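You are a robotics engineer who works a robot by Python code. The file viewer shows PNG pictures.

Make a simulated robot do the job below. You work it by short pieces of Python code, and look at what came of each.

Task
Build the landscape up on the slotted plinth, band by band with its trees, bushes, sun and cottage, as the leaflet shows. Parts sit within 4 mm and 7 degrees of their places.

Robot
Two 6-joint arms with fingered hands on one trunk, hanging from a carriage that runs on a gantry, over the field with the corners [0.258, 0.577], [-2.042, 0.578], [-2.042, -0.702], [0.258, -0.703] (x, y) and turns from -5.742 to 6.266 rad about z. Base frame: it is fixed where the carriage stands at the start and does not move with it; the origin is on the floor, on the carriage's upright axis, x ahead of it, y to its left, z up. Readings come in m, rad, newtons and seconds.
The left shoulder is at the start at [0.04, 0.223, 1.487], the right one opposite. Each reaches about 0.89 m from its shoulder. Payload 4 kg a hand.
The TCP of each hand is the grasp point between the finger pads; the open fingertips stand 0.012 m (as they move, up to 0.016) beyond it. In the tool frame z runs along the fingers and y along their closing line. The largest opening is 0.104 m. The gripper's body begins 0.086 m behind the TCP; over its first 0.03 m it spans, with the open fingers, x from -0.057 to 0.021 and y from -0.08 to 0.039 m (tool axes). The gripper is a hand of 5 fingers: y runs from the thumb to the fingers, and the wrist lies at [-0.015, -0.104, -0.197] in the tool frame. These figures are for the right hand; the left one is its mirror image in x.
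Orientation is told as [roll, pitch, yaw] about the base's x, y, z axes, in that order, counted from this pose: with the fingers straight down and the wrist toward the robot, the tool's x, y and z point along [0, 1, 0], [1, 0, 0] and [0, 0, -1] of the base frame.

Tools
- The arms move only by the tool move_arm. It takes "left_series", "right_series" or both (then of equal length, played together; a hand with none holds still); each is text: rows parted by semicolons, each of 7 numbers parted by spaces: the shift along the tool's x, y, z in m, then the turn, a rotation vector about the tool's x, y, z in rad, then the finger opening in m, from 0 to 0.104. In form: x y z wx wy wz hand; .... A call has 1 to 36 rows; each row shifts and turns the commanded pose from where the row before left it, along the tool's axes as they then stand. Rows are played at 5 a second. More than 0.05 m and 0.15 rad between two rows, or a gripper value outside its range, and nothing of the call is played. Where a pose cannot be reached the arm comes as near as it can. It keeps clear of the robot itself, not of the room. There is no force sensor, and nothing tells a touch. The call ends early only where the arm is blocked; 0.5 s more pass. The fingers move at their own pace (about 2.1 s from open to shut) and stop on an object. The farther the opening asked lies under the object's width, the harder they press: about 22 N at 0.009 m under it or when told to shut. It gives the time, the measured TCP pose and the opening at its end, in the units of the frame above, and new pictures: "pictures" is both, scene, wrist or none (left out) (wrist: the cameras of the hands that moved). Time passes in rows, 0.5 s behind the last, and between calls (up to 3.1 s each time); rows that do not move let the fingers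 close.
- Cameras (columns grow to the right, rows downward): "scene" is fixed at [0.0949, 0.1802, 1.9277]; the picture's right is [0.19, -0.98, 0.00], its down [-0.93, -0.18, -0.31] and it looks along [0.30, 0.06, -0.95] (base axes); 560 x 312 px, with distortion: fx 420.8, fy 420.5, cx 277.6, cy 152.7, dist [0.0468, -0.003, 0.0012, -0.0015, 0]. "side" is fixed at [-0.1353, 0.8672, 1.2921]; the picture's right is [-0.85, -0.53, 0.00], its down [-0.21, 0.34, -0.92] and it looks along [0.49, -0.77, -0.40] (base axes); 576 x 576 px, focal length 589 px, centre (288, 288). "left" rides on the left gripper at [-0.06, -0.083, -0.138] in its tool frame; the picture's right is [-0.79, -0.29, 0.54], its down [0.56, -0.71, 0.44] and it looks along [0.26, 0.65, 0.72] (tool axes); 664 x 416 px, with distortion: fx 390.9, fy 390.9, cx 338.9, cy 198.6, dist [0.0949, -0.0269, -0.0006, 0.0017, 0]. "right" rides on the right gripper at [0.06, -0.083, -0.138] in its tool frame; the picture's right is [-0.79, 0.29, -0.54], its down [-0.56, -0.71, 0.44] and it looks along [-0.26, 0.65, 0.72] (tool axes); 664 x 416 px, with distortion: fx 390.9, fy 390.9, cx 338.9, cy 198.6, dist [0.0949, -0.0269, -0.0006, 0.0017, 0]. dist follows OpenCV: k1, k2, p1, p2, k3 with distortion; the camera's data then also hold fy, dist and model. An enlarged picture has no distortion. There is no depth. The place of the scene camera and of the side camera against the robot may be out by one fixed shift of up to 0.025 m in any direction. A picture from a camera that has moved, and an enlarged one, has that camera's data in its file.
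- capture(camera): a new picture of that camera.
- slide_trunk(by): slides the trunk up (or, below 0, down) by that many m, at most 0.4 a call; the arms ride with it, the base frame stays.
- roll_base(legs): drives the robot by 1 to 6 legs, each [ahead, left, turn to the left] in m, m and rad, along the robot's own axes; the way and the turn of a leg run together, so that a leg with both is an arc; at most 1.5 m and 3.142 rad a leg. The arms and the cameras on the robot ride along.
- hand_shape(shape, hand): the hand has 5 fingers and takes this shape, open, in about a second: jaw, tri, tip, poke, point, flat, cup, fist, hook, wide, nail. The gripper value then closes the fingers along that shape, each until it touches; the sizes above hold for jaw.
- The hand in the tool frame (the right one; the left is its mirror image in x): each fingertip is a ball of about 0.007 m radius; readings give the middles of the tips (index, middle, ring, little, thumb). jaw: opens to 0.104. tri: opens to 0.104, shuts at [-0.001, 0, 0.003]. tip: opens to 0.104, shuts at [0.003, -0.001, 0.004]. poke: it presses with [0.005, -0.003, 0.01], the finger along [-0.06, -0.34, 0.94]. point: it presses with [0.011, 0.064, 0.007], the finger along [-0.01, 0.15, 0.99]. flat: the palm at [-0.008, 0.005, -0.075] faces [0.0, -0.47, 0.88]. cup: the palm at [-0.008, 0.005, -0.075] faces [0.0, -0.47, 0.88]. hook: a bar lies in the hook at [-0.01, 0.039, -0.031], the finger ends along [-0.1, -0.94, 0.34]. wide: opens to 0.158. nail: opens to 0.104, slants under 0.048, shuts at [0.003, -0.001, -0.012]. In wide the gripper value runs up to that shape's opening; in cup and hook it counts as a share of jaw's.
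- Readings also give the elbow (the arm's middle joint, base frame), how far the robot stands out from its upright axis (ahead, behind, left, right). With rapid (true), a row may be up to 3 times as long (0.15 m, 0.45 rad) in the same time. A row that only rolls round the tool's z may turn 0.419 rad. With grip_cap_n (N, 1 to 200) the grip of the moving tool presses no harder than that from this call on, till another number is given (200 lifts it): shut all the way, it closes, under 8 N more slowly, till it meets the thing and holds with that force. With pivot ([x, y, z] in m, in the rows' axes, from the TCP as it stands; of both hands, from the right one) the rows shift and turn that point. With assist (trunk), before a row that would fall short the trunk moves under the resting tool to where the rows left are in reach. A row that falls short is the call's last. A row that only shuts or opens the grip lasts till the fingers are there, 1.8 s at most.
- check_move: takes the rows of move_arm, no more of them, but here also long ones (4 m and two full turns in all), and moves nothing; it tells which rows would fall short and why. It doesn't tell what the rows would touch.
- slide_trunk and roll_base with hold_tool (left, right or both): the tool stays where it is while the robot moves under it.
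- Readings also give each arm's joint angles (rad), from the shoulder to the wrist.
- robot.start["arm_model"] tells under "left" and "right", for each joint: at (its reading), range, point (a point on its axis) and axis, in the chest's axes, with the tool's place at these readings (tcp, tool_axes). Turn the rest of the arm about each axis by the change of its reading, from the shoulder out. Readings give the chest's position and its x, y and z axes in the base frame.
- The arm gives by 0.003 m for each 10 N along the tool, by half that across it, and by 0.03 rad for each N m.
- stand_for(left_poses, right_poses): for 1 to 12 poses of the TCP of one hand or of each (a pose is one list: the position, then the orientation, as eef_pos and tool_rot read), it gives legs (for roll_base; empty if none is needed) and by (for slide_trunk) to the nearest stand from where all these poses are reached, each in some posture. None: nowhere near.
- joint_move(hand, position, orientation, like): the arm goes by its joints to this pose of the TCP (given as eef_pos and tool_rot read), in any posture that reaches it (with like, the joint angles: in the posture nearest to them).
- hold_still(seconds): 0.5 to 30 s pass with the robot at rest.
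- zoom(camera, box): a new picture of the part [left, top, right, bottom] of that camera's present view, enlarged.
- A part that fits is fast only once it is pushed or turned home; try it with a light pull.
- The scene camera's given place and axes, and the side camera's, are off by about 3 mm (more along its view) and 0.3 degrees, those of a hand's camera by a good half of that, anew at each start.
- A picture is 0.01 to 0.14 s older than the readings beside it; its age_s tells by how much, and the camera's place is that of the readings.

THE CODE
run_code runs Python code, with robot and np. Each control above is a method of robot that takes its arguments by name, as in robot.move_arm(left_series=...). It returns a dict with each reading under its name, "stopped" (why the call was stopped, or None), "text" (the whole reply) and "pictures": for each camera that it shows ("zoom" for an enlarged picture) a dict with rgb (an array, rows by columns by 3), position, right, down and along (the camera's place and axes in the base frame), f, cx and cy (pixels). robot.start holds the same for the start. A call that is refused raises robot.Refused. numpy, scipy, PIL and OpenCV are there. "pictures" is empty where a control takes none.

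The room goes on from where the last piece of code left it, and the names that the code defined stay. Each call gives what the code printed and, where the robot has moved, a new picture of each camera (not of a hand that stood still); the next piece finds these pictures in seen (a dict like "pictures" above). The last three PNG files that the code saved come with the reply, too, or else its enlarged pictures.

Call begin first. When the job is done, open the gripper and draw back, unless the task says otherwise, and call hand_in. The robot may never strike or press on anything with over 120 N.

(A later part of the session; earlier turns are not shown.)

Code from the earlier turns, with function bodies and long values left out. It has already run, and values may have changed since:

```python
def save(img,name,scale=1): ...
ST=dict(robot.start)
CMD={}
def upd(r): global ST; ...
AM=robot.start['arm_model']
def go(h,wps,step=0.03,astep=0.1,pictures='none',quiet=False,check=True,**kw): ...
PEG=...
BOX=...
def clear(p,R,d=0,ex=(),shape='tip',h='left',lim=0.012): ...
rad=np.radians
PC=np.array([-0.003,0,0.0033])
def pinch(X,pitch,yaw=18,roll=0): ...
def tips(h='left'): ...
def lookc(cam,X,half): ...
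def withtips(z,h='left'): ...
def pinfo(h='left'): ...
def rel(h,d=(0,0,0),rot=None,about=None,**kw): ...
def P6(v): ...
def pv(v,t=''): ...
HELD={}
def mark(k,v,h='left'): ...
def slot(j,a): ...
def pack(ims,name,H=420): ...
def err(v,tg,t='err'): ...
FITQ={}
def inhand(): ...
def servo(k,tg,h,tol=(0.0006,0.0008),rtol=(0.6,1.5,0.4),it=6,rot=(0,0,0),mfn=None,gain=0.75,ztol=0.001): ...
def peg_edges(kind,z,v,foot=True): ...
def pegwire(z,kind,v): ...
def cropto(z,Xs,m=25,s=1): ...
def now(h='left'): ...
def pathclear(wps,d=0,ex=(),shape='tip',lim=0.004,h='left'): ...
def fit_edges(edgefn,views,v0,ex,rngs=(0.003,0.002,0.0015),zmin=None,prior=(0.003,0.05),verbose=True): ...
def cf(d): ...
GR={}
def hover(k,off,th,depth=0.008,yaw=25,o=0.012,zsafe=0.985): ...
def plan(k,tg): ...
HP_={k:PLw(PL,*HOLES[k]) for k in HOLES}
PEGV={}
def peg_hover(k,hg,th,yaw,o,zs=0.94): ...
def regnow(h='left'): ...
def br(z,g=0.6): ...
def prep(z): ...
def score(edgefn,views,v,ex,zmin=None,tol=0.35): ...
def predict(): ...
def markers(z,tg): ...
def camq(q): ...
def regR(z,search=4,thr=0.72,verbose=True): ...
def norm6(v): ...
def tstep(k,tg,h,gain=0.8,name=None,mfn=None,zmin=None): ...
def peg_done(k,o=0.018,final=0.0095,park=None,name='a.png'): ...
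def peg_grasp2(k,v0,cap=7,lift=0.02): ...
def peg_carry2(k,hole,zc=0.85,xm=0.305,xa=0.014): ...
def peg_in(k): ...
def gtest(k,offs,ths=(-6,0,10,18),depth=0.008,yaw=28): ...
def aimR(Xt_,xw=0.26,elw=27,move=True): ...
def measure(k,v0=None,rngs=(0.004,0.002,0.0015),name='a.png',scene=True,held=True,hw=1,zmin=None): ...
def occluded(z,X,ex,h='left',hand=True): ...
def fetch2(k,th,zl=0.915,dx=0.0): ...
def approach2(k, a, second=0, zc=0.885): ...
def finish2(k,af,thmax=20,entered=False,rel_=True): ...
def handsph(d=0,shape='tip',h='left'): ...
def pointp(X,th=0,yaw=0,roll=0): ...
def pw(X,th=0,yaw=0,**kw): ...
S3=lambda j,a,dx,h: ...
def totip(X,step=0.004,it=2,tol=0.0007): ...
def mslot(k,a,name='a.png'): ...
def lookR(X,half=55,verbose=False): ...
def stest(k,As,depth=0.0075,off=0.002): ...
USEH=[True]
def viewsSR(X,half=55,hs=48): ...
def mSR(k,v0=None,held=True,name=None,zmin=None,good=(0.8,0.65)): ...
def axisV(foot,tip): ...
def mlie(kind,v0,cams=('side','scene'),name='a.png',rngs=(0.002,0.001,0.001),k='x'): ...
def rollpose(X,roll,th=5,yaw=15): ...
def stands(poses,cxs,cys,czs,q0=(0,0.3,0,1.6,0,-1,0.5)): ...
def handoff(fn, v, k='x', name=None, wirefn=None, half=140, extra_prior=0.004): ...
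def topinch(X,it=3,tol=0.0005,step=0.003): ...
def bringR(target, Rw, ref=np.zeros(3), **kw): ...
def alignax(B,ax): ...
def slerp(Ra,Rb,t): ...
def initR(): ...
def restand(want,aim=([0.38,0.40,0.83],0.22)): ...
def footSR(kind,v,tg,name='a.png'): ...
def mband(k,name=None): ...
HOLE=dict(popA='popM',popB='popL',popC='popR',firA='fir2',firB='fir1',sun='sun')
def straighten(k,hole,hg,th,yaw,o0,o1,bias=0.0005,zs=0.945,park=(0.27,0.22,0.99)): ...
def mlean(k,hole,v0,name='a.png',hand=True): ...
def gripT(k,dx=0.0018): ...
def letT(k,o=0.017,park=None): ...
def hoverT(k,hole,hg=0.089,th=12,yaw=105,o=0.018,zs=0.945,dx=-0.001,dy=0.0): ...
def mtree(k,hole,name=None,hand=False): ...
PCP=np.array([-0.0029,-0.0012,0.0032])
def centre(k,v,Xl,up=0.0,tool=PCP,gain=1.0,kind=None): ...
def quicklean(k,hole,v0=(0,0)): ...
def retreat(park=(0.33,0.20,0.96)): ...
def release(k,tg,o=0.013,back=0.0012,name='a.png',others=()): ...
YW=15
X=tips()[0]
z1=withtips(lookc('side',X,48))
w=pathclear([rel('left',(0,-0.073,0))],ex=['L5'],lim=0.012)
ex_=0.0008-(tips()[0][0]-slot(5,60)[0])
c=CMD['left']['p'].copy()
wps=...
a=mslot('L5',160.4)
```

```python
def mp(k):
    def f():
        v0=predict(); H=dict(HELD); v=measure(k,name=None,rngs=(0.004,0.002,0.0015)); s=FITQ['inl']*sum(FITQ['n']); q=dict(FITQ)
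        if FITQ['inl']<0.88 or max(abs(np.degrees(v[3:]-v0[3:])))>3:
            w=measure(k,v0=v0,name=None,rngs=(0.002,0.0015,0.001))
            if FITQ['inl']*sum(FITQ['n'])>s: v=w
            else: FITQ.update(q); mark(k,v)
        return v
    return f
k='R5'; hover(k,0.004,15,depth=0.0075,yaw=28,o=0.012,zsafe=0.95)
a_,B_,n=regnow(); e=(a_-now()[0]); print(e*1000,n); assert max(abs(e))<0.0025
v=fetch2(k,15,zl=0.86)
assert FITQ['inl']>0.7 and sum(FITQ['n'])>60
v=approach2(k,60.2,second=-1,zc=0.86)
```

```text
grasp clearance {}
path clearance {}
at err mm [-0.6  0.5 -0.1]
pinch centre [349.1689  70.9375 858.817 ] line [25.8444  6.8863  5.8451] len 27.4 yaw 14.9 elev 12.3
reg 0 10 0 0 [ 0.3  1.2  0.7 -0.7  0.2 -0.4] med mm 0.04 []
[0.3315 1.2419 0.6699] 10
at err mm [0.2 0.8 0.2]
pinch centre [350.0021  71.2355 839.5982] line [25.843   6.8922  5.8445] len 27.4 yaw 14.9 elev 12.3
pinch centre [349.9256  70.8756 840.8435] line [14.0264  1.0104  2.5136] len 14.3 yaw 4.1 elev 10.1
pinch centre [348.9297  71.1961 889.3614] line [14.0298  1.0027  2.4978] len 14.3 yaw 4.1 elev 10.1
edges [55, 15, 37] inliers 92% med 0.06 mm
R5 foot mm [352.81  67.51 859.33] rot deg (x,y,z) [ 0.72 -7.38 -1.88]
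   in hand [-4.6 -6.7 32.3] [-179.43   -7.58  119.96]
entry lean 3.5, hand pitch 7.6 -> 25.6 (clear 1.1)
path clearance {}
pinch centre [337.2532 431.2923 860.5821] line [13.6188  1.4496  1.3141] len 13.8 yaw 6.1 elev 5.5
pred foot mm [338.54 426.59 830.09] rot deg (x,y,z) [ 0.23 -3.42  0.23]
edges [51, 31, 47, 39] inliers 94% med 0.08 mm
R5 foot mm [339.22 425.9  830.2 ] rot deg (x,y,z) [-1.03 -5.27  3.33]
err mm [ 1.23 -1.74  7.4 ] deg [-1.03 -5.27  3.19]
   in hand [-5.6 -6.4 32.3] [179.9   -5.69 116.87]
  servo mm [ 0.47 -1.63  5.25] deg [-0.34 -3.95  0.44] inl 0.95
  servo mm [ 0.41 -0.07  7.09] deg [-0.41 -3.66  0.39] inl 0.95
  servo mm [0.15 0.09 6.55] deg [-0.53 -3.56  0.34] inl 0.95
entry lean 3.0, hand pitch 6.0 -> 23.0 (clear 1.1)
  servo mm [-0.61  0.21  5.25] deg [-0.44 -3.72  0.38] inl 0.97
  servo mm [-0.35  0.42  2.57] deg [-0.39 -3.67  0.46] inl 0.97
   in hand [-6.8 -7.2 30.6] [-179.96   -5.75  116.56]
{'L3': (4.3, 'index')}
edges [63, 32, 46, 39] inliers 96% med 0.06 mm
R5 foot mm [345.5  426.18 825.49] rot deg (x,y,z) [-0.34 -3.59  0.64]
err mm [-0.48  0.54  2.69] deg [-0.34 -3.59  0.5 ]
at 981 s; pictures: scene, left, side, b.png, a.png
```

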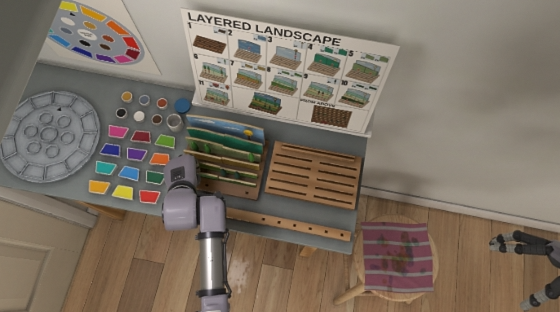

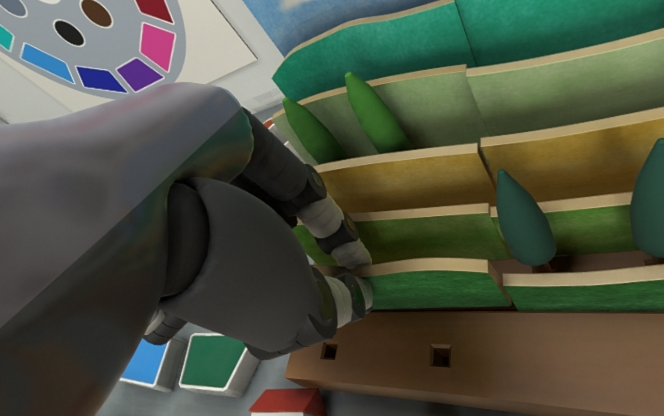

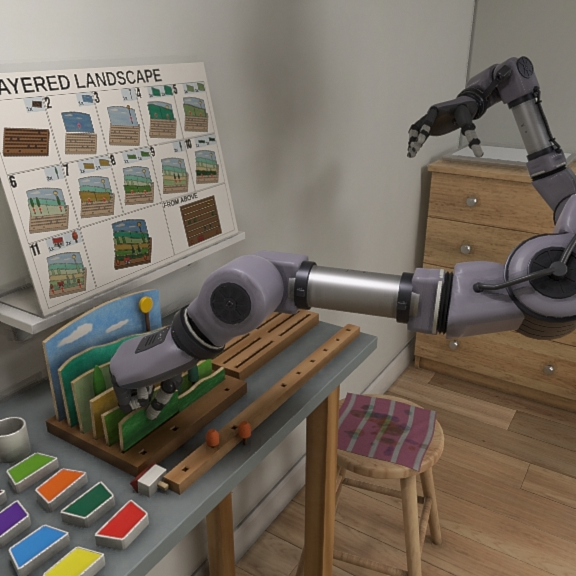

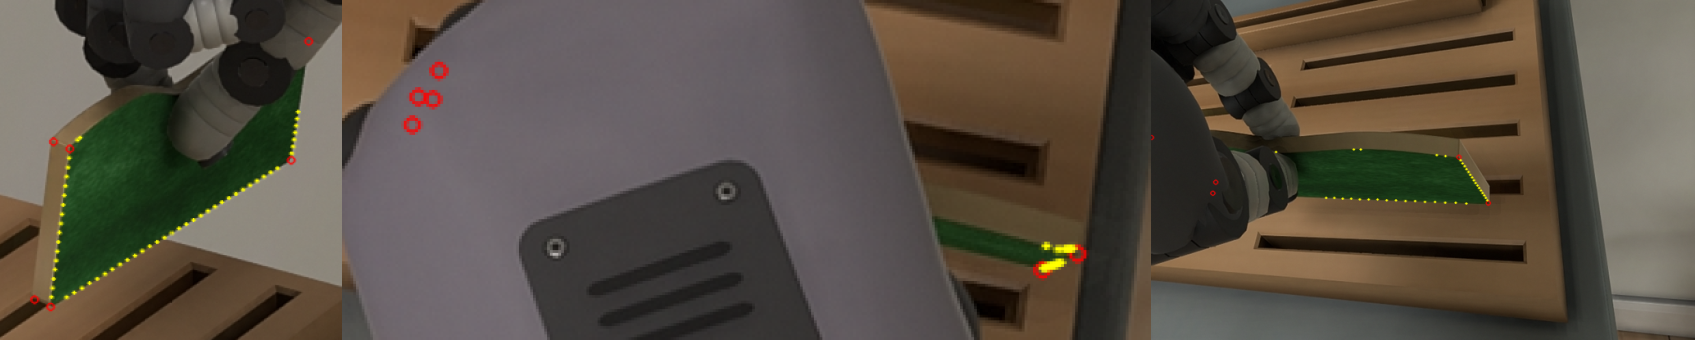

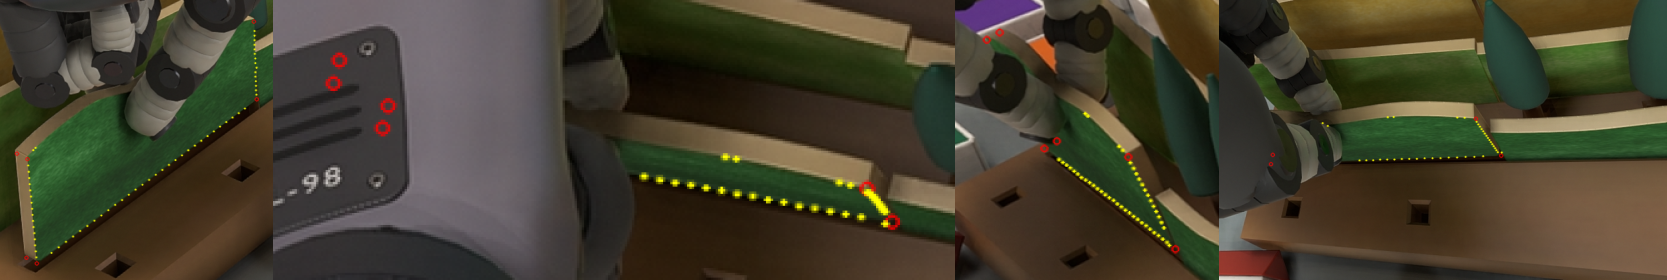

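```python
import inspect
k='R5'; tg=GR['tg']
lean,th=plan(k,tg); print(lean,th)
L_=(rad(-0.3),-rad(lean),0)
v=servo(k,tg,0.0016,rot=L_,mfn=mp(k),rtol=(0.6,1.5,0.5),tol=(0.0004,0.0004),it=4)
v=measure(k,name='a.png'); err(v,tg); inhand()
```

```text
entry lean 4.0, hand pitch 6.0 -> 26.0 (clear 1.2)
4.0 25.987844044994226
  servo mm [0.14 0.33 1.19] deg [-0.46 -3.67 -0.02] inl 0.97
edges [64, 32, 47, 39] inliers 95% med 0.07 mm
R5 foot mm [346.04 426.05 824.07] rot deg (x,y,z) [-0.39 -3.53  0.17]
err mm [0.06 0.41 1.27] deg [-0.39 -3.53  0.03]
   in hand [-6.  -6.8 32.6] [-179.91   -5.92  116.58]
at 982 s; pictures: scene, side, a.png
```

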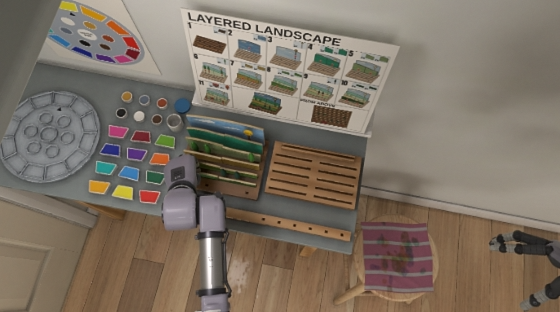

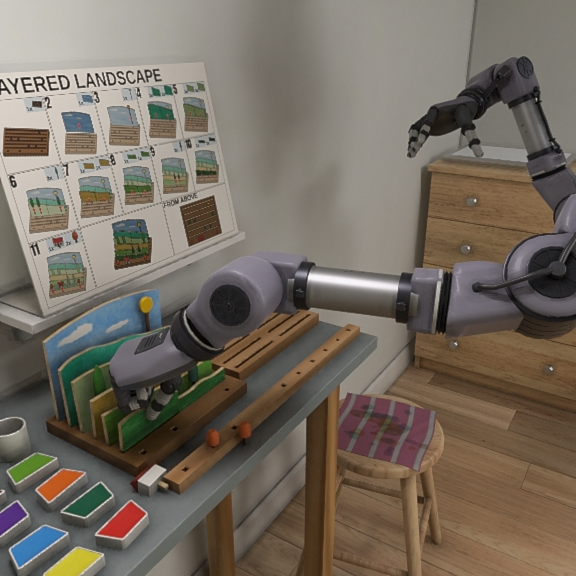

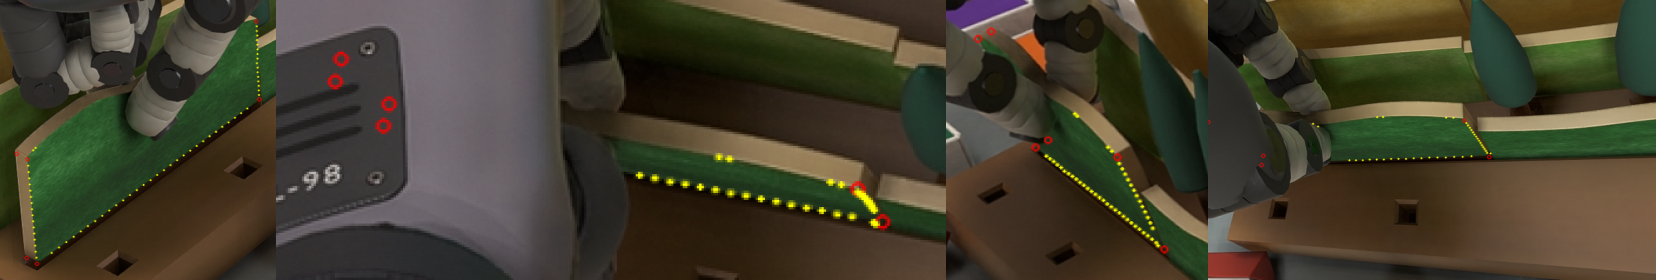

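```python
GR['th']=min(th,23)
w=finish2('R5',59.8,thmax=20)
```

```text
entered mm [ 0.21 -0.67 -4.32] deg [-0.87 -3.88  0.03]
inl 0.96 [22, 14, 16, 19]
   in hand [-5.4 -6.4 30. ] [179.64  -5.68 116.52]
extra pitch 14.3 clear {'L3': (2.6, 'index'), 'plinth': (4.9, 'thumb')}
seated mm [  0.01   0.03 -10.43] deg [-0.48  0.18 -0.25]
inl 0.95 [13, 14, 14, 16]
left t=985.7 pos [0.3452 0.4323 0.8422] rpy [-0.155 -0.315  0.494] open 0.0054 | meas-cmd mm [ 0.6 -4.7  1.9] mrad [-2.1 -0.7 -0.8]
pinch centre [347.4609 430.8565 838.1861] line [23.9299  5.5247  7.036 ] len 25.5 yaw 13.0 elev 16.0
path clearance {'L3': (0.1, 'index'), 'plinth': (7.3, 'thumb')}
R5 free (inl 0.95 [25, 29, 30]) mm [ -0.11   0.57 -10.7 ] deg [-0.01 -0.6  -0.05]
at 992 s; pictures: scene, left, side, a.png
```

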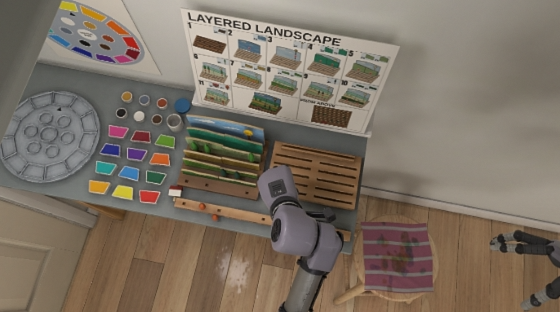

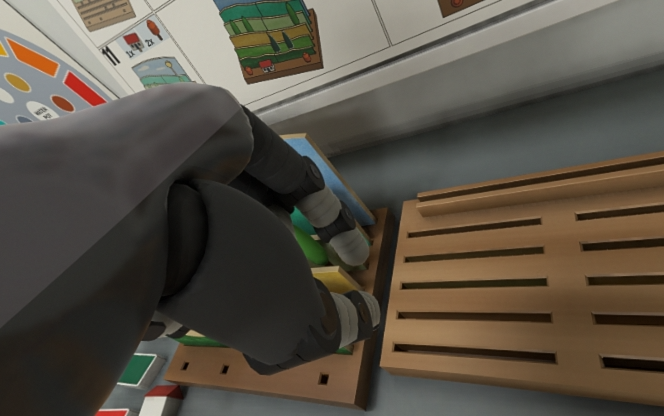

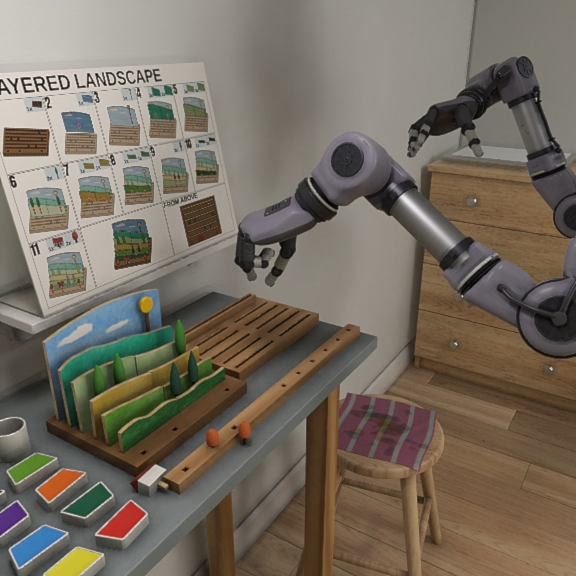

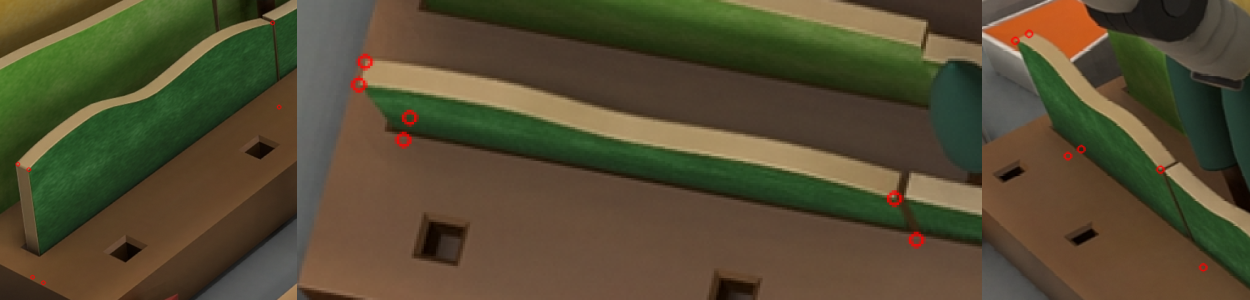

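```python
for kk in ('L3','R4','L5'):
    try: mband(kk,name=None)
    except Exception as e: print(kk,e)
print(HOLE)
for kk in ('firA','firB'):
    try: mtree(kk,HOLE[kk])
    except Exception as e: print(kk,e)
from PIL import Image
z1=robot.zoom(camera='side',box=[10,225,106,321])['pictures']['zoom']['rgb']
z2=robot.zoom(camera='side',box=[90,195,186,291])['pictures']['zoom']['rgb']
z3=robot.zoom(camera='side',box=[110,430,206,526])['pictures']['zoom']['rgb']
z4=robot.zoom(camera='side',box=[185,400,281,496])['pictures']['zoom']['rgb']
print(z1.shape)
Image.fromarray(np.hstack([z1,z2])).save('a.png'); Image.fromarray(np.hstack([z3,z4])).save('b.png')
z5=robot.zoom(camera='scene',box=[150,165,243,229])['pictures']['zoom']['rgb']; Image.fromarray(z5).save('c.png')
```

```text
L3 free (inl 0.98 [26, 24, 6]) mm [ -0.13   0.59 -10.72] deg [ 0.01  2.52 -0.01]
R4 free (inl 0.88 [24, 10, 16]) mm [ -0.16   0.44 -10.7 ] deg [-0.03 -0.52 -0.09]
L5 free (inl 0.96 [23, 26, 28]) mm [  0.11  -0.58 -11.  ] deg [-0.01 -0.16 -0.07]
{'popA': 'popM', 'popB': 'popL', 'popC': 'popR', 'firA': 'fir2', 'firB': 'fir1', 'sun': 'sun'}
firA [45, 48, 45]/[53, 50, 51] mm [  0.13  -0.14 -10.56] deg [-0.1  -0.18 -0.14]
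firB [47, 19, 50]/[52, 24, 51] mm [  0.29   0.05 -10.77] deg [-0.13 -0.23 -0.14]
(576, 576, 3)
at 992 s; pictures: a.png, b.png, c.png
```

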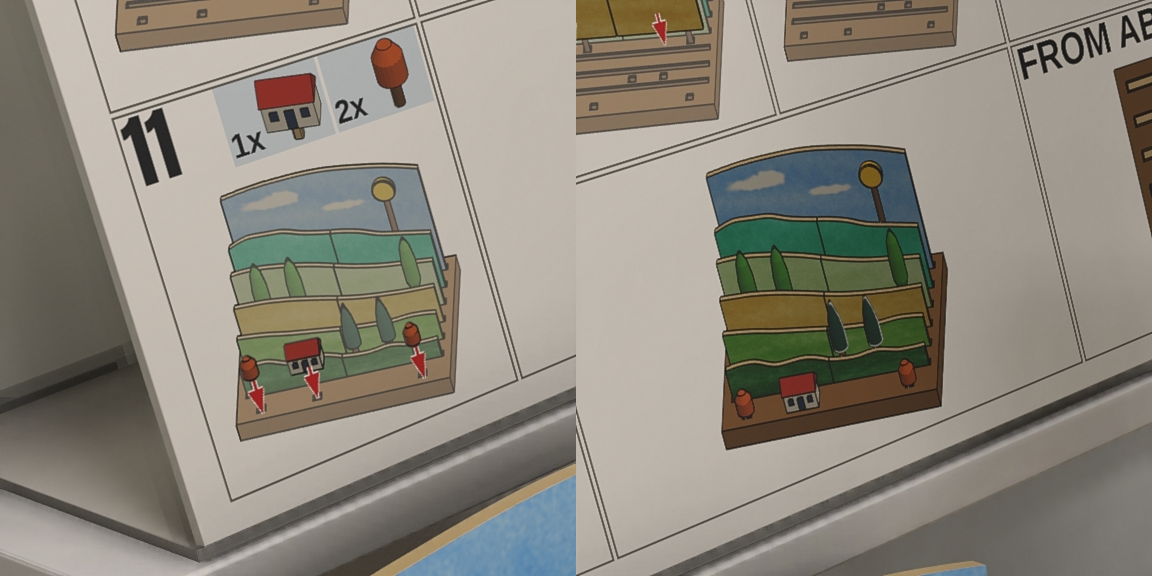

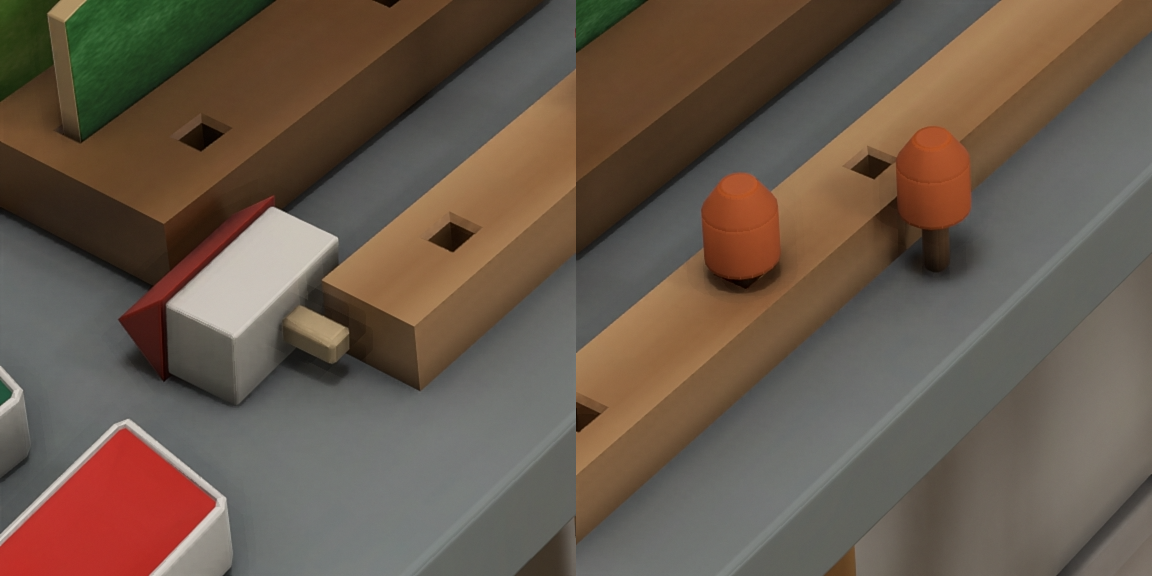

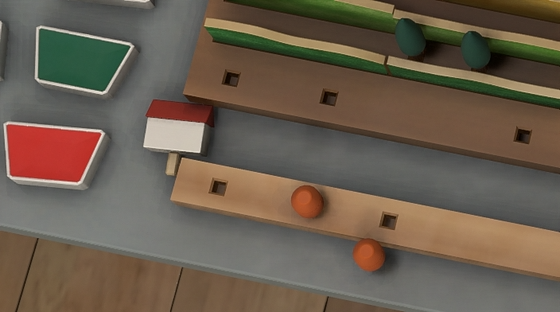

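```python
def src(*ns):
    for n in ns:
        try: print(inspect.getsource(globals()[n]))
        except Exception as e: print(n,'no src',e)
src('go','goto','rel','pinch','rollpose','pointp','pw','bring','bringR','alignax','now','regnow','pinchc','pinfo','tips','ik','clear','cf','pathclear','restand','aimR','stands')
```

```text
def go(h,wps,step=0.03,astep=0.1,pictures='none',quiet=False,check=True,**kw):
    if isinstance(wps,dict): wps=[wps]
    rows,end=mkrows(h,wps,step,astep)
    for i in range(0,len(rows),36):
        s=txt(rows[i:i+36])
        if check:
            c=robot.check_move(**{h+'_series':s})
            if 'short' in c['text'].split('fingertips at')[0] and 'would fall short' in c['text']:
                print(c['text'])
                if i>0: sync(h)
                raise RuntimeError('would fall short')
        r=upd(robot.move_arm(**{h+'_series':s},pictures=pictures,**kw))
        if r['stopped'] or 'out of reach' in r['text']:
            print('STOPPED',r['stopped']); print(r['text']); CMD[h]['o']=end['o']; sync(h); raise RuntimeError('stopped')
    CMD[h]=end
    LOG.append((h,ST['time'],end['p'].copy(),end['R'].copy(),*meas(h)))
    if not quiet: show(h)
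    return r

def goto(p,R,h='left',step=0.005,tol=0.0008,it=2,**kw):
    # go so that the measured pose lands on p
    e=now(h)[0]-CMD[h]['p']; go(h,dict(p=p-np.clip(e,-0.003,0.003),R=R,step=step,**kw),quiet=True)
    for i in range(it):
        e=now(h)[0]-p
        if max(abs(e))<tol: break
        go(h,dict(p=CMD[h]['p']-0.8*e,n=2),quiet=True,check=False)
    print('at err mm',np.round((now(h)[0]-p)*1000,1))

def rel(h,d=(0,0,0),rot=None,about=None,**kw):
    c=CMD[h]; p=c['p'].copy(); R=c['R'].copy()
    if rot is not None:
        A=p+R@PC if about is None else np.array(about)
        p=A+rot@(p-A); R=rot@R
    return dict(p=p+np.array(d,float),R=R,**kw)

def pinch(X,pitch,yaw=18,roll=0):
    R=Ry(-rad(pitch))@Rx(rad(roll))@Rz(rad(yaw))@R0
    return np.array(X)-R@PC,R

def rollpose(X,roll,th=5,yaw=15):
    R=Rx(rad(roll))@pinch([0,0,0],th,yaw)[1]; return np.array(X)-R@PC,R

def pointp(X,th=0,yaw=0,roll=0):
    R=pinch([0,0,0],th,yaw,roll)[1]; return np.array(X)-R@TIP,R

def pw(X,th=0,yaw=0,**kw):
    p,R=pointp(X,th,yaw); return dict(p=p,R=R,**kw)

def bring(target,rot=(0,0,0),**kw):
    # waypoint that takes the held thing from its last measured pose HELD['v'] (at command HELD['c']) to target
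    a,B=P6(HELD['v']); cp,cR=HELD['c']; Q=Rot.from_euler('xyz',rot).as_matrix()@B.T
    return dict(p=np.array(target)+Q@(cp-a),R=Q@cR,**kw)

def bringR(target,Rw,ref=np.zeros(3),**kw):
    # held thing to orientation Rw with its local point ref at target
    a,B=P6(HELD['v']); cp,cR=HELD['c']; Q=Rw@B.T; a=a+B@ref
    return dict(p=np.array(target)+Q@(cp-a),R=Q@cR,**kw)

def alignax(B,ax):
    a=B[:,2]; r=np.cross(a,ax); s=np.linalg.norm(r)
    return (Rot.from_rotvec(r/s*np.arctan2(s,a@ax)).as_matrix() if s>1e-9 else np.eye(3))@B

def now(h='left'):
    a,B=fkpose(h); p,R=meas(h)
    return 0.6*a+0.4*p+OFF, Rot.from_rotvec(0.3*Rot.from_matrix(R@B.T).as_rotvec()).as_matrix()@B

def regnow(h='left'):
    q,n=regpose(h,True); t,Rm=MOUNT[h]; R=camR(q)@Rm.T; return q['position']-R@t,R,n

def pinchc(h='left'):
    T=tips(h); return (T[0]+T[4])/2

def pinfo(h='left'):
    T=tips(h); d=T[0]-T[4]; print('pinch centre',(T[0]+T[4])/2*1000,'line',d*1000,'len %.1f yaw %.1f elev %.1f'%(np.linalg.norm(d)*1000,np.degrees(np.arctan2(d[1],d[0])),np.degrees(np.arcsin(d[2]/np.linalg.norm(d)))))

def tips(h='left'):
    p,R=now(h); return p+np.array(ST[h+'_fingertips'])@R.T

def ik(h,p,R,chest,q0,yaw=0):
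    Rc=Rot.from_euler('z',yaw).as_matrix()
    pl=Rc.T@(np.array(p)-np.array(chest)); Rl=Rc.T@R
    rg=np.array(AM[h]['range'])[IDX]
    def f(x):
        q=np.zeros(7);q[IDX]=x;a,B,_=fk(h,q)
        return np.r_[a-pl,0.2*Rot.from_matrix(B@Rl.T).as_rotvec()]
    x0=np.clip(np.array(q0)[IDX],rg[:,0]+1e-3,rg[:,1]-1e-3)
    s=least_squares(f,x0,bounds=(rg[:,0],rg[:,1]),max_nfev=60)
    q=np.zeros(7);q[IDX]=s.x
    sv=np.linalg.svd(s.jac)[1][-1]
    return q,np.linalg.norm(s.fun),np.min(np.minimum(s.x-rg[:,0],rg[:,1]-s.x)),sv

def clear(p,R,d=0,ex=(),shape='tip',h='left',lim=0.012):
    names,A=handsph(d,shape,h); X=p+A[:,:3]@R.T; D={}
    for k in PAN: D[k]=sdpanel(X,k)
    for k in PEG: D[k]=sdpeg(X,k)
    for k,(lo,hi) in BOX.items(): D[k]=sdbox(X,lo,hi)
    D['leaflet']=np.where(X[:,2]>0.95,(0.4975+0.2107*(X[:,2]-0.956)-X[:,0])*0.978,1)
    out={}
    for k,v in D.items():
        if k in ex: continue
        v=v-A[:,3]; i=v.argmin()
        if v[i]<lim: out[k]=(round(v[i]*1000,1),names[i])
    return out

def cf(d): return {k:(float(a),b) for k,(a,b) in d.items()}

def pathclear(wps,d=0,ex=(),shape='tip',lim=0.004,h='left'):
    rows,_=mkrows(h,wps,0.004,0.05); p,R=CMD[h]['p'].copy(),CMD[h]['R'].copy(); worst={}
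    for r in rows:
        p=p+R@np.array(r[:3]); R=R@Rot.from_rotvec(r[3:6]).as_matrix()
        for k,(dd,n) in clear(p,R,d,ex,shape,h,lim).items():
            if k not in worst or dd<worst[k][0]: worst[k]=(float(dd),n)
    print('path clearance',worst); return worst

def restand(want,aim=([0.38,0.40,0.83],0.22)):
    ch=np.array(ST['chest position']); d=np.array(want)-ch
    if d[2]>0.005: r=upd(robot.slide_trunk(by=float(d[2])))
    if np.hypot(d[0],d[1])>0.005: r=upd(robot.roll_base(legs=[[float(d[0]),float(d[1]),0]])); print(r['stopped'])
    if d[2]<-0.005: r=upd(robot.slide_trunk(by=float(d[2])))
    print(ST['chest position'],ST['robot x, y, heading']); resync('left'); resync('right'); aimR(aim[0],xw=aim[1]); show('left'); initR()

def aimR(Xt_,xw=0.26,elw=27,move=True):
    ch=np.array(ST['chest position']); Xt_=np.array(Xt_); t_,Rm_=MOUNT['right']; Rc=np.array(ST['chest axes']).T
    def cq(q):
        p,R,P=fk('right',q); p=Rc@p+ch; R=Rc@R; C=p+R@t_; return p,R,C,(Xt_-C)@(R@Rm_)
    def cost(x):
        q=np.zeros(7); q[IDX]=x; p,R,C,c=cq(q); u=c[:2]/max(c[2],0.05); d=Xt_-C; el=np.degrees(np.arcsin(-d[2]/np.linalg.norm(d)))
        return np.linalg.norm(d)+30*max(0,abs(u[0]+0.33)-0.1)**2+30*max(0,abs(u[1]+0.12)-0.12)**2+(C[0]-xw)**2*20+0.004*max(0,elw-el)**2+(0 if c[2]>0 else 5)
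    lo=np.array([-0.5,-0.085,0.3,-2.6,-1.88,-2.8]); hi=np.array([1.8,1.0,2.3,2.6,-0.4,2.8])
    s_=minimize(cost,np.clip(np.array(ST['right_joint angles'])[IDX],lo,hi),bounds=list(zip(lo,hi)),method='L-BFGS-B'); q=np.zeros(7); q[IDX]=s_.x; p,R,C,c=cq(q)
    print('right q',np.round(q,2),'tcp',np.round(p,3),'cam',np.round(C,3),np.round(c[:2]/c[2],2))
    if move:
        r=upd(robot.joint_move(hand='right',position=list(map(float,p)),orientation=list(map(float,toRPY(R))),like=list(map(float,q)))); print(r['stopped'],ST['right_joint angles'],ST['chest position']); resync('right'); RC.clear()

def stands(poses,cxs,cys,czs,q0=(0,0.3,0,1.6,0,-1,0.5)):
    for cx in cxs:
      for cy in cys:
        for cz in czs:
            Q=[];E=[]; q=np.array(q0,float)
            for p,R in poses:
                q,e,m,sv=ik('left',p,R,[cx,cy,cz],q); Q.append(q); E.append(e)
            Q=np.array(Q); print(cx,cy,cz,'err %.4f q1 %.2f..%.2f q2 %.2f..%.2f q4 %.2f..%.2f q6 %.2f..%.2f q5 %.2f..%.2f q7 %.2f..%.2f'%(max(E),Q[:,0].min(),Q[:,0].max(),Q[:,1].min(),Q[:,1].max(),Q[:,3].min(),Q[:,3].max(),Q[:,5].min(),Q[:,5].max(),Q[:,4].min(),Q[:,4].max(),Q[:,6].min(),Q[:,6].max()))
at 992 s; pictures: none, as the robot has not moved
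```

```python
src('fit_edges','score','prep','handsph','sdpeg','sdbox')
print({k:np.round(v[:3],4) for k,v in PEG.items()},BOX,PC,PCP,USEH)
for kk,nm in(('bushA','a.png'),('bushB','b.png')):
    x,y,z,_=PEG[kk]; PEGV[kk]=mSR(kk,[x,y,z,0,0,0],held=False,name=nm,zmin=0.8195 if kk=='bushA' else None); pv(PEGV[kk],kk)
print(HP_)
```

```text
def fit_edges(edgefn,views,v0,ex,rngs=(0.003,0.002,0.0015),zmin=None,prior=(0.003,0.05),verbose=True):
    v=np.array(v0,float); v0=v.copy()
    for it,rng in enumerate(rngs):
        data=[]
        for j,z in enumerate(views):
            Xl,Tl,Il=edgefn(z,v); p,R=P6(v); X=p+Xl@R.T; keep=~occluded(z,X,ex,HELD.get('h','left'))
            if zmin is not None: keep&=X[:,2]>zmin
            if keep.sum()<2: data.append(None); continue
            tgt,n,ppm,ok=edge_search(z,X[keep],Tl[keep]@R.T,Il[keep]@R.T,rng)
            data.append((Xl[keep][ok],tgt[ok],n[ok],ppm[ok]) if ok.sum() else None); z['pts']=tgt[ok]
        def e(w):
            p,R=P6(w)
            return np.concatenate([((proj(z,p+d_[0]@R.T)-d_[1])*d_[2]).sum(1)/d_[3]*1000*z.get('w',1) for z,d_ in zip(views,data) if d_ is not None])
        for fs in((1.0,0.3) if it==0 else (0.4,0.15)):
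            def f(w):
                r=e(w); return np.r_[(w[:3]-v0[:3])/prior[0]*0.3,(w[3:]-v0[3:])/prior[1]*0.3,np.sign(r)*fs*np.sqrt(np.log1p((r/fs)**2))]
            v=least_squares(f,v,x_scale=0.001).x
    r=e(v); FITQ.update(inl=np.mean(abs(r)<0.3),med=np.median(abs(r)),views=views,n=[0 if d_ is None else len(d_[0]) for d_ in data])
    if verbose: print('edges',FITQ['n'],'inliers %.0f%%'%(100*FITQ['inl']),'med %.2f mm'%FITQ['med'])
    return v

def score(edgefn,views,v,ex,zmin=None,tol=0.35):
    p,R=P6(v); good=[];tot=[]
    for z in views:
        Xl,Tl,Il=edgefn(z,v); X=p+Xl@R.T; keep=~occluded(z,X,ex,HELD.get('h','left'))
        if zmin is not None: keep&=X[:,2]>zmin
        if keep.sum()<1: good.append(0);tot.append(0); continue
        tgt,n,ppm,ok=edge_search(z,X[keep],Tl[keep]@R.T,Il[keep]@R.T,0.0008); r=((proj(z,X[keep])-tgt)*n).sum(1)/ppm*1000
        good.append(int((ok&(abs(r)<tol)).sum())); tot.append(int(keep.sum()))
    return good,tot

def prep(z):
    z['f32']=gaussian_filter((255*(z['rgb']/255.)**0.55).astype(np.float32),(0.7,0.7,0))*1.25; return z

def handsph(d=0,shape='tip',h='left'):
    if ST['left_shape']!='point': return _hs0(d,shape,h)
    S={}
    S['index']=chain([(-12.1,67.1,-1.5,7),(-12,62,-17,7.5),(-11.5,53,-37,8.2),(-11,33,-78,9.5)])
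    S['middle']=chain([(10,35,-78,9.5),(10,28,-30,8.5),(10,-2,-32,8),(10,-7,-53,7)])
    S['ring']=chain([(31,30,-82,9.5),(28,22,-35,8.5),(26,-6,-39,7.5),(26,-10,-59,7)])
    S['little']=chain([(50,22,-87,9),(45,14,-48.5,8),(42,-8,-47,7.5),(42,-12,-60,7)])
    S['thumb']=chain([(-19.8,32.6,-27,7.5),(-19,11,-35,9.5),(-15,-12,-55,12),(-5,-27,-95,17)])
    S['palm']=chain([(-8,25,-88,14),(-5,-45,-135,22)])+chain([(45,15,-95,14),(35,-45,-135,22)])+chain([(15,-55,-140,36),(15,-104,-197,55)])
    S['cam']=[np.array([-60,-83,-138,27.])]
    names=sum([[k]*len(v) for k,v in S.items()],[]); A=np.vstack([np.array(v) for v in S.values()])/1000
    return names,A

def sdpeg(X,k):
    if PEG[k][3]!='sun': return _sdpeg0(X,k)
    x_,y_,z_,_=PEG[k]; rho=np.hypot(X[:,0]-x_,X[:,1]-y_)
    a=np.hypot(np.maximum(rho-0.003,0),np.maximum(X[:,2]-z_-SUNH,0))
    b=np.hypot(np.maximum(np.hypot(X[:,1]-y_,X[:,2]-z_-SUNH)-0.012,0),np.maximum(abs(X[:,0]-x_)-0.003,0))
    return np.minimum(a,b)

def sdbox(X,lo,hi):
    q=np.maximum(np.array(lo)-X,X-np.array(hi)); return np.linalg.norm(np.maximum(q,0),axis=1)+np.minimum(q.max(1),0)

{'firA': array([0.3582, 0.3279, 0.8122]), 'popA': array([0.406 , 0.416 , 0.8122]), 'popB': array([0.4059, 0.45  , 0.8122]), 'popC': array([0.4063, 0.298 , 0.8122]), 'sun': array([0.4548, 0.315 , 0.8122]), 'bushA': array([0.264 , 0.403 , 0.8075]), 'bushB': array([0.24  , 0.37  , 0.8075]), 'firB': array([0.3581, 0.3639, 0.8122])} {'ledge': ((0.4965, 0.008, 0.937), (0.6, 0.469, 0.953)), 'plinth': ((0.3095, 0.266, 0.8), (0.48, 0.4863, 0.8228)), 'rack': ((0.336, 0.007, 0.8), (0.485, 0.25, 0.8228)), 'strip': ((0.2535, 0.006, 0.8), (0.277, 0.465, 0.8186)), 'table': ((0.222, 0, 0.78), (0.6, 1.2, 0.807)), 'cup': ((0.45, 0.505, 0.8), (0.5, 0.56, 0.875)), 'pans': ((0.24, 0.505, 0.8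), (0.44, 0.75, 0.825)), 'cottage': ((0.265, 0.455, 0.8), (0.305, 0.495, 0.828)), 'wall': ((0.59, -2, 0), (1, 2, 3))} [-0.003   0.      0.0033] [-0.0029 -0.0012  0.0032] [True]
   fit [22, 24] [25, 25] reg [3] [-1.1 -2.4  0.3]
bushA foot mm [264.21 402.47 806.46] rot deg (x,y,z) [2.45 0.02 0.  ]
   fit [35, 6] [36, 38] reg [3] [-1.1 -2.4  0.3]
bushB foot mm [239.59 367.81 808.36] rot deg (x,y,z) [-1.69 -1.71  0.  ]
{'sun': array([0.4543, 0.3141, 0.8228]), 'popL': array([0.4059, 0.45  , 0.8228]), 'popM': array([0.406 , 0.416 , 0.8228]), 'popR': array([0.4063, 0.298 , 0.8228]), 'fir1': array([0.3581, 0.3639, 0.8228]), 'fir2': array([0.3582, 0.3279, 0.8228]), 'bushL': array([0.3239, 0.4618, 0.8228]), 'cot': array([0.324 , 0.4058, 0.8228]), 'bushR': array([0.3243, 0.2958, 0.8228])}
at 992 s; pictures: a.png, b.png
```

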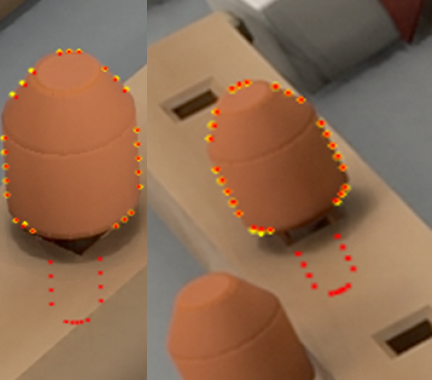

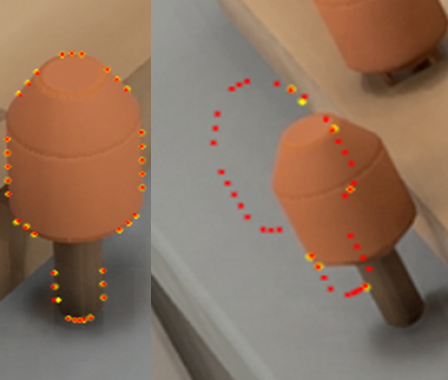

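```python
def m3(k,v0,name=None,zmin=None,starts=((0,0),)):
    kind=PEG[k][3]; mid=np.array(v0[:3])+[0,0,0.02]
    V=[prep(lookc('side',mid,48)),prep(lookR(mid)),prep(lookc('scene',mid,47))]; fn=lambda z,v:peg_edges(kind,z,v); best=None
    for dx,dy in starts:
        try: w=norm6(fit_edges(fn,V,np.array(v0)+[dx/1000,dy/1000,0,0,0,0],[k],(0.003,0.0015,0.001),prior=(0.005,0.05),zmin=zmin,verbose=False))
        except Exception: continue
        g,t=score(fn,V,w,[k],zmin)
        if best is None or sum(g)>sum(best[1]): best=(w,g,t)
    w=best[0]; pv(w,'%s %s/%s'%(k,best[1],best[2])); p,R=P6(w); fit_edges(fn,V,w,[k],(0.001,),zmin=zmin,verbose=False)
    if name: pack([cropto(pegwire(br(z_,0.7),kind,w),[p,p+R@[0,0,0.034]],40,2) for z_ in V],name,340)
    return w
PEGV['bushB']=m3('bushB',[0.2396,0.3678,0.8075,0,0,0],'a.png',starts=[(2,-3),(4,-5),(5,-8),(3,-1),(6,-3)])
PEGV['bushA']=m3('bushA',PEGV['bushA'],'b.png',zmin=0.8195,starts=[(0,0),(1,-1)])
```

```text
bushB [26, 38, 19]/[38, 38, 24] foot mm [243.5  362.67 802.51] rot deg (x,y,z) [ 0.85 -0.29  0.  ]
bushA [21, 25, 18]/[25, 25, 19] foot mm [264.42 401.92 806.52] rot deg (x,y,z) [ 1.47 -0.44  0.  ]
at 992 s; pictures: a.png, b.png
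```

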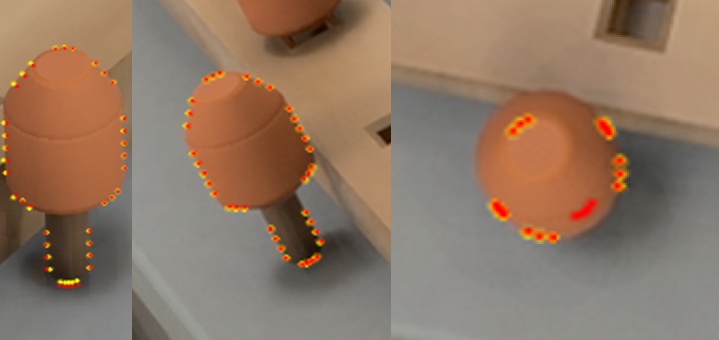

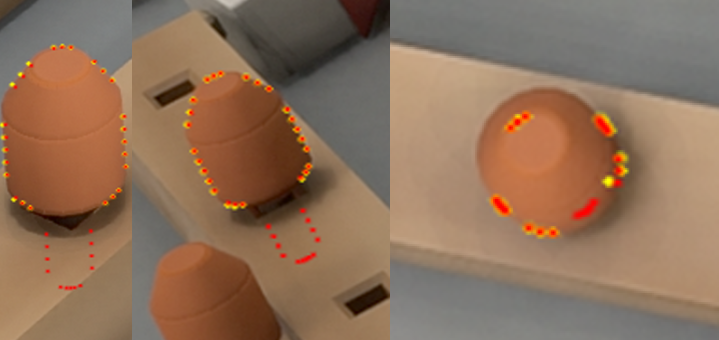

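```python
BOX['table']=((0.222,0,0.78),(0.6,1.2,0.803))
for kk in('bushA','bushB'): PEG[kk]=(*PEGV[kk][:3],'bush')
for nm,X,ex in(('pickB',PEGV['bushB'][:3]+[0,0,0.023],['bushB']),('R',HP_['bushR']+[0,0,0.0124],[]),('pickA',PEGV['bushA'][:3]+[0,0,0.023],['bushA','bushB']),('L',HP_['bushL']+[0,0,0.0124],['bushA','bushB'])):
    for yaw in(75,85,95,105):
        for th in(0,8):
            p,R=pinch(X,th,yaw); print(nm,yaw,th,cf(clear(p,R,9,ex=ex,lim=0.008)))
```

```text
pickB 75 0 {'bushA': (2.8, 'index'), 'strip': (-0.1, 'index')}
pickB 75 8 {'bushA': (4.7, 'index'), 'strip': (0.9, 'index')}
pickB 85 0 {'bushA': (4.6, 'index'), 'strip': (1.3, 'index')}
pickB 85 8 {'bushA': (6.4, 'index'), 'strip': (1.8, 'index')}
pickB 95 0 {'bushA': (7.9, 'index'), 'strip': (3.5, 'index')}
pickB 95 8 {'strip': (3.7, 'index')}
pickB 105 0 {'strip': (3.4, 'thumb')}
pickB 105 8 {'strip': (3.6, 'thumb')}
R 75 0 {'L5': (2.3, 'index'), 'firA': (5.3, 'index'), 'plinth': (5.0, 'index')}
R 75 8 {'L5': (4.0, 'index'), 'plinth': (4.1, 'thumb')}
R 85 0 {'L5': (6.4, 'index'), 'plinth': (5.0, 'index')}
R 85 8 {'L5': (7.8, 'index'), 'plinth': (4.6, 'thumb')}
R 95 0 {'plinth': (5.0, 'index')}
R 95 8 {'plinth': (5.0, 'thumb')}
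R 105 0 {'plinth': (5.0, 'index')}
R 105 8 {'plinth': (4.8, 'index')}
pickA 75 0 {'strip': (3.5, 'index')}
pickA 75 8 {'strip': (2.7, 'thumb')}
pickA 85 0 {'strip': (3.5, 'index')}
pickA 85 8 {'strip': (3.1, 'thumb')}
pickA 95 0 {'strip': (3.5, 'index')}
pickA 95 8 {'strip': (3.5, 'thumb')}
pickA 105 0 {'strip': (3.5, 'index')}
pickA 105 8 {'strip': (3.3, 'index')}
L 75 0 {'R5': (4.7, 'index'), 'plinth': (5.0, 'index')}
L 75 8 {'R5': (5.0, 'index'), 'plinth': (4.1, 'thumb')}
L 85 0 {'plinth': (5.0, 'index')}
L 85 8 {'plinth': (4.6, 'thumb')}
L 95 0 {'plinth': (5.0, 'index')}
L 95 8 {'plinth': (5.0, 'thumb')}
L 105 0 {'R5': (6.4, 'thumb'), 'plinth': (5.0, 'index')}
L 105 8 {'plinth': (4.8, 'index')}
at 992 s; pictures: none, as the robot has not moved
```

```python
Xs=[PEGV['bushB'][:3]+[0,0,0.023],PEGV['bushB'][:3]+[0,0,0.12],HP_['bushR']+[0,0,0.0124],HP_['bushR']+[0,0,0.1],PEGV['bushA'][:3]+[0,0,0.023],HP_['bushL']+[0,0,0.0124],HP_['bushL']+[0,0,0.1]]
poses=[pinch(X,4,95) for X in Xs]
print(ST['chest position'],ST['left_joint angles'])
stands(poses,[-0.206,-0.15,-0.26],[-0.226,-0.18,-0.28],[1.274,1.31])
print(np.array(AM['left']['range']))
```

```text
[-0.2058, -0.226, 1.2737] [0.206, 0.417, 0.0, 1.962, 0.072, -1.429, 0.607]
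-0.206 -0.226 1.274 err 0.0000 q1 0.19..0.69 q2 0.31..0.65 q4 0.66..1.66 q6 -1.84..-1.21 q5 -0.36..-0.01 q7 1.33..1.58
-0.206 -0.226 1.31 err 0.0000 q1 0.19..0.77 q2 0.29..0.61 q4 0.42..1.59 q6 -1.75..-1.04 q5 -0.38..-0.04 q7 1.36..1.60
-0.206 -0.18 1.274 err 0.0000 q1 0.17..0.60 q2 0.21..0.55 q4 0.90..1.73 q6 -1.92..-1.36 q5 -0.45..-0.13 q7 1.37..1.59
-0.206 -0.18 1.31 err 0.0000 q1 0.17..0.60 q2 0.20..0.53 q4 0.76..1.67 q6 -1.83..-1.24 q5 -0.46..-0.16 q7 1.41..1.62
-0.206 -0.28 1.274 err 0.0085 q1 0.22..0.97 q2 0.40..0.76 q4 0.13..1.53 q6 -1.73..-0.88 q5 -0.33..0.10 q7 1.26..1.55
-0.206 -0.28 1.31 err 0.0196 q1 0.23..0.91 q2 0.38..0.71 q4 0.13..1.46 q6 -1.65..-0.80 q5 -0.34..0.05 q7 1.30..1.57
-0.15 -0.226 1.274 err 0.0000 q1 -0.04..0.41 q2 0.37..0.88 q4 1.06..1.90 q6 -1.91..-1.37 q5 -0.29..0.24 q7 1.41..1.79
-0.15 -0.226 1.31 err 0.0000 q1 -0.05..0.42 q2 0.34..0.79 q4 0.93..1.82 q6 -1.82..-1.26 q5 -0.31..0.15 q7 1.43..1.75
-0.15 -0.18 1.274 err 0.0000 q1 -0.03..0.36 q2 0.26..0.70 q4 1.23..1.96 q6 -1.97..-1.48 q5 -0.40..0.06 q7 1.42..1.70
-0.15 -0.18 1.31 err 0.0000 q1 -0.03..0.34 q2 0.24..0.64 q4 1.11..1.89 q6 -1.88..-1.38 q5 -0.41..-0.01 q7 1.47..1.69
-0.15 -0.28 1.274 err 0.0000 q1 -0.09..0.55 q2 0.48..1.03 q4 0.77..1.78 q6 -1.83..-1.20 q5 -0.18..0.39 q7 1.32..1.82
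-0.15 -0.28 1.31 err 0.0000 q1 -0.07..0.62 q2 0.45..0.92 q4 0.57..1.70 q6 -1.75..-1.05 q5 -0.21..0.27 q7 1.34..1.76
-0.26 -0.226 1.274 err 0.0153 q1 0.39..1.03 q2 0.26..0.52 q4 0.11..1.41 q6 -1.76..-0.91 q5 -0.44..-0.16 q7 1.35..1.56
-0.26 -0.226 1.31 err 0.0263 q1 0.40..1.11 q2 0.25..0.50 q4 0.11..1.34 q6 -1.68..-0.84 q5 -0.45..-0.18 q7 1.45..1.62
-0.26 -0.18 1.274 err 0.0000 q1 0.36..0.93 q2 0.18..0.46 q4 0.31..1.49 q6 -1.83..-1.10 q5 -0.49..-0.25 q7 1.37..1.58
-0.26 -0.18 1.31 err 0.0084 q1 0.36..0.98 q2 0.17..0.45 q4 0.10..1.43 q6 -1.75..-0.92 q5 -0.50..-0.26 q7 1.42..1.64
-0.26 -0.28 1.274 err 0.0390 q1 0.46..1.16 q2 0.34..0.61 q4 0.11..1.27 q6 -1.65..-0.81 q5 -0.41..-0.09 q7 1.36..1.53
-0.26 -0.28 1.31 err 0.0503 q1 0.47..1.09 q2 0.32..0.58 q4 0.12..1.20 q6 -1.57..-0.74 q5 -0.42..-0.11 q7 1.40..1.59
[[-1.1519  2.9671]
 [-0.4014  2.5656]
 [ 0.      0.    ]
 [ 0.0349  2.5133]
 [-2.8623  2.8623]
 [-2.0071  2.0071]
 [-3.002   3.002 ]]
at 992 s; pictures: none, as the robot has not moved
```

```python
k='bushB'; HELD['k']=None
print(ST['left_shape'],CMD['left'])
peg_hover(k,0.0225,4,98,0.027)
e,z,w=centre(k,PEGV[k],np.array([0,0,0.0225]),gain=0)
a=withtips(pegwire(br(z,0.8),'bush',w)); X=PEGV[k][:3]+[0,0,0.022]
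pack([a,br(lookc('side',X,40),0.8),br(lookR(X,40),0.8)],'a.png',400)
```

```text
tip {'p': array([0.33, 0.2 , 0.96]), 'R': array([[-0.4623,  0.8695,  0.1736],
       [ 0.8829,  0.4695,  0.    ],
       [-0.0815,  0.1533, -0.9848]]), 'o': 0.013}
path clearance {}
at err mm [ 0.3 -0.3 -0.8]
at err mm [0.6 0.4 0.7]
pinch centre [244.4998 361.9916 825.5712] line [ 1.1272 41.8736  0.3294] len 41.9 yaw 88.5 elev 0.5
want [243.3868 362.3363 825.0046]
hand offset mm [ 2.59 -0.87  2.3 ] (14, 19)
   off [ 1.9 -0.1  1.5] tool [-2.  -0.4 -1.4]
at 1000 s; pictures: scene, left, side, a.png
```

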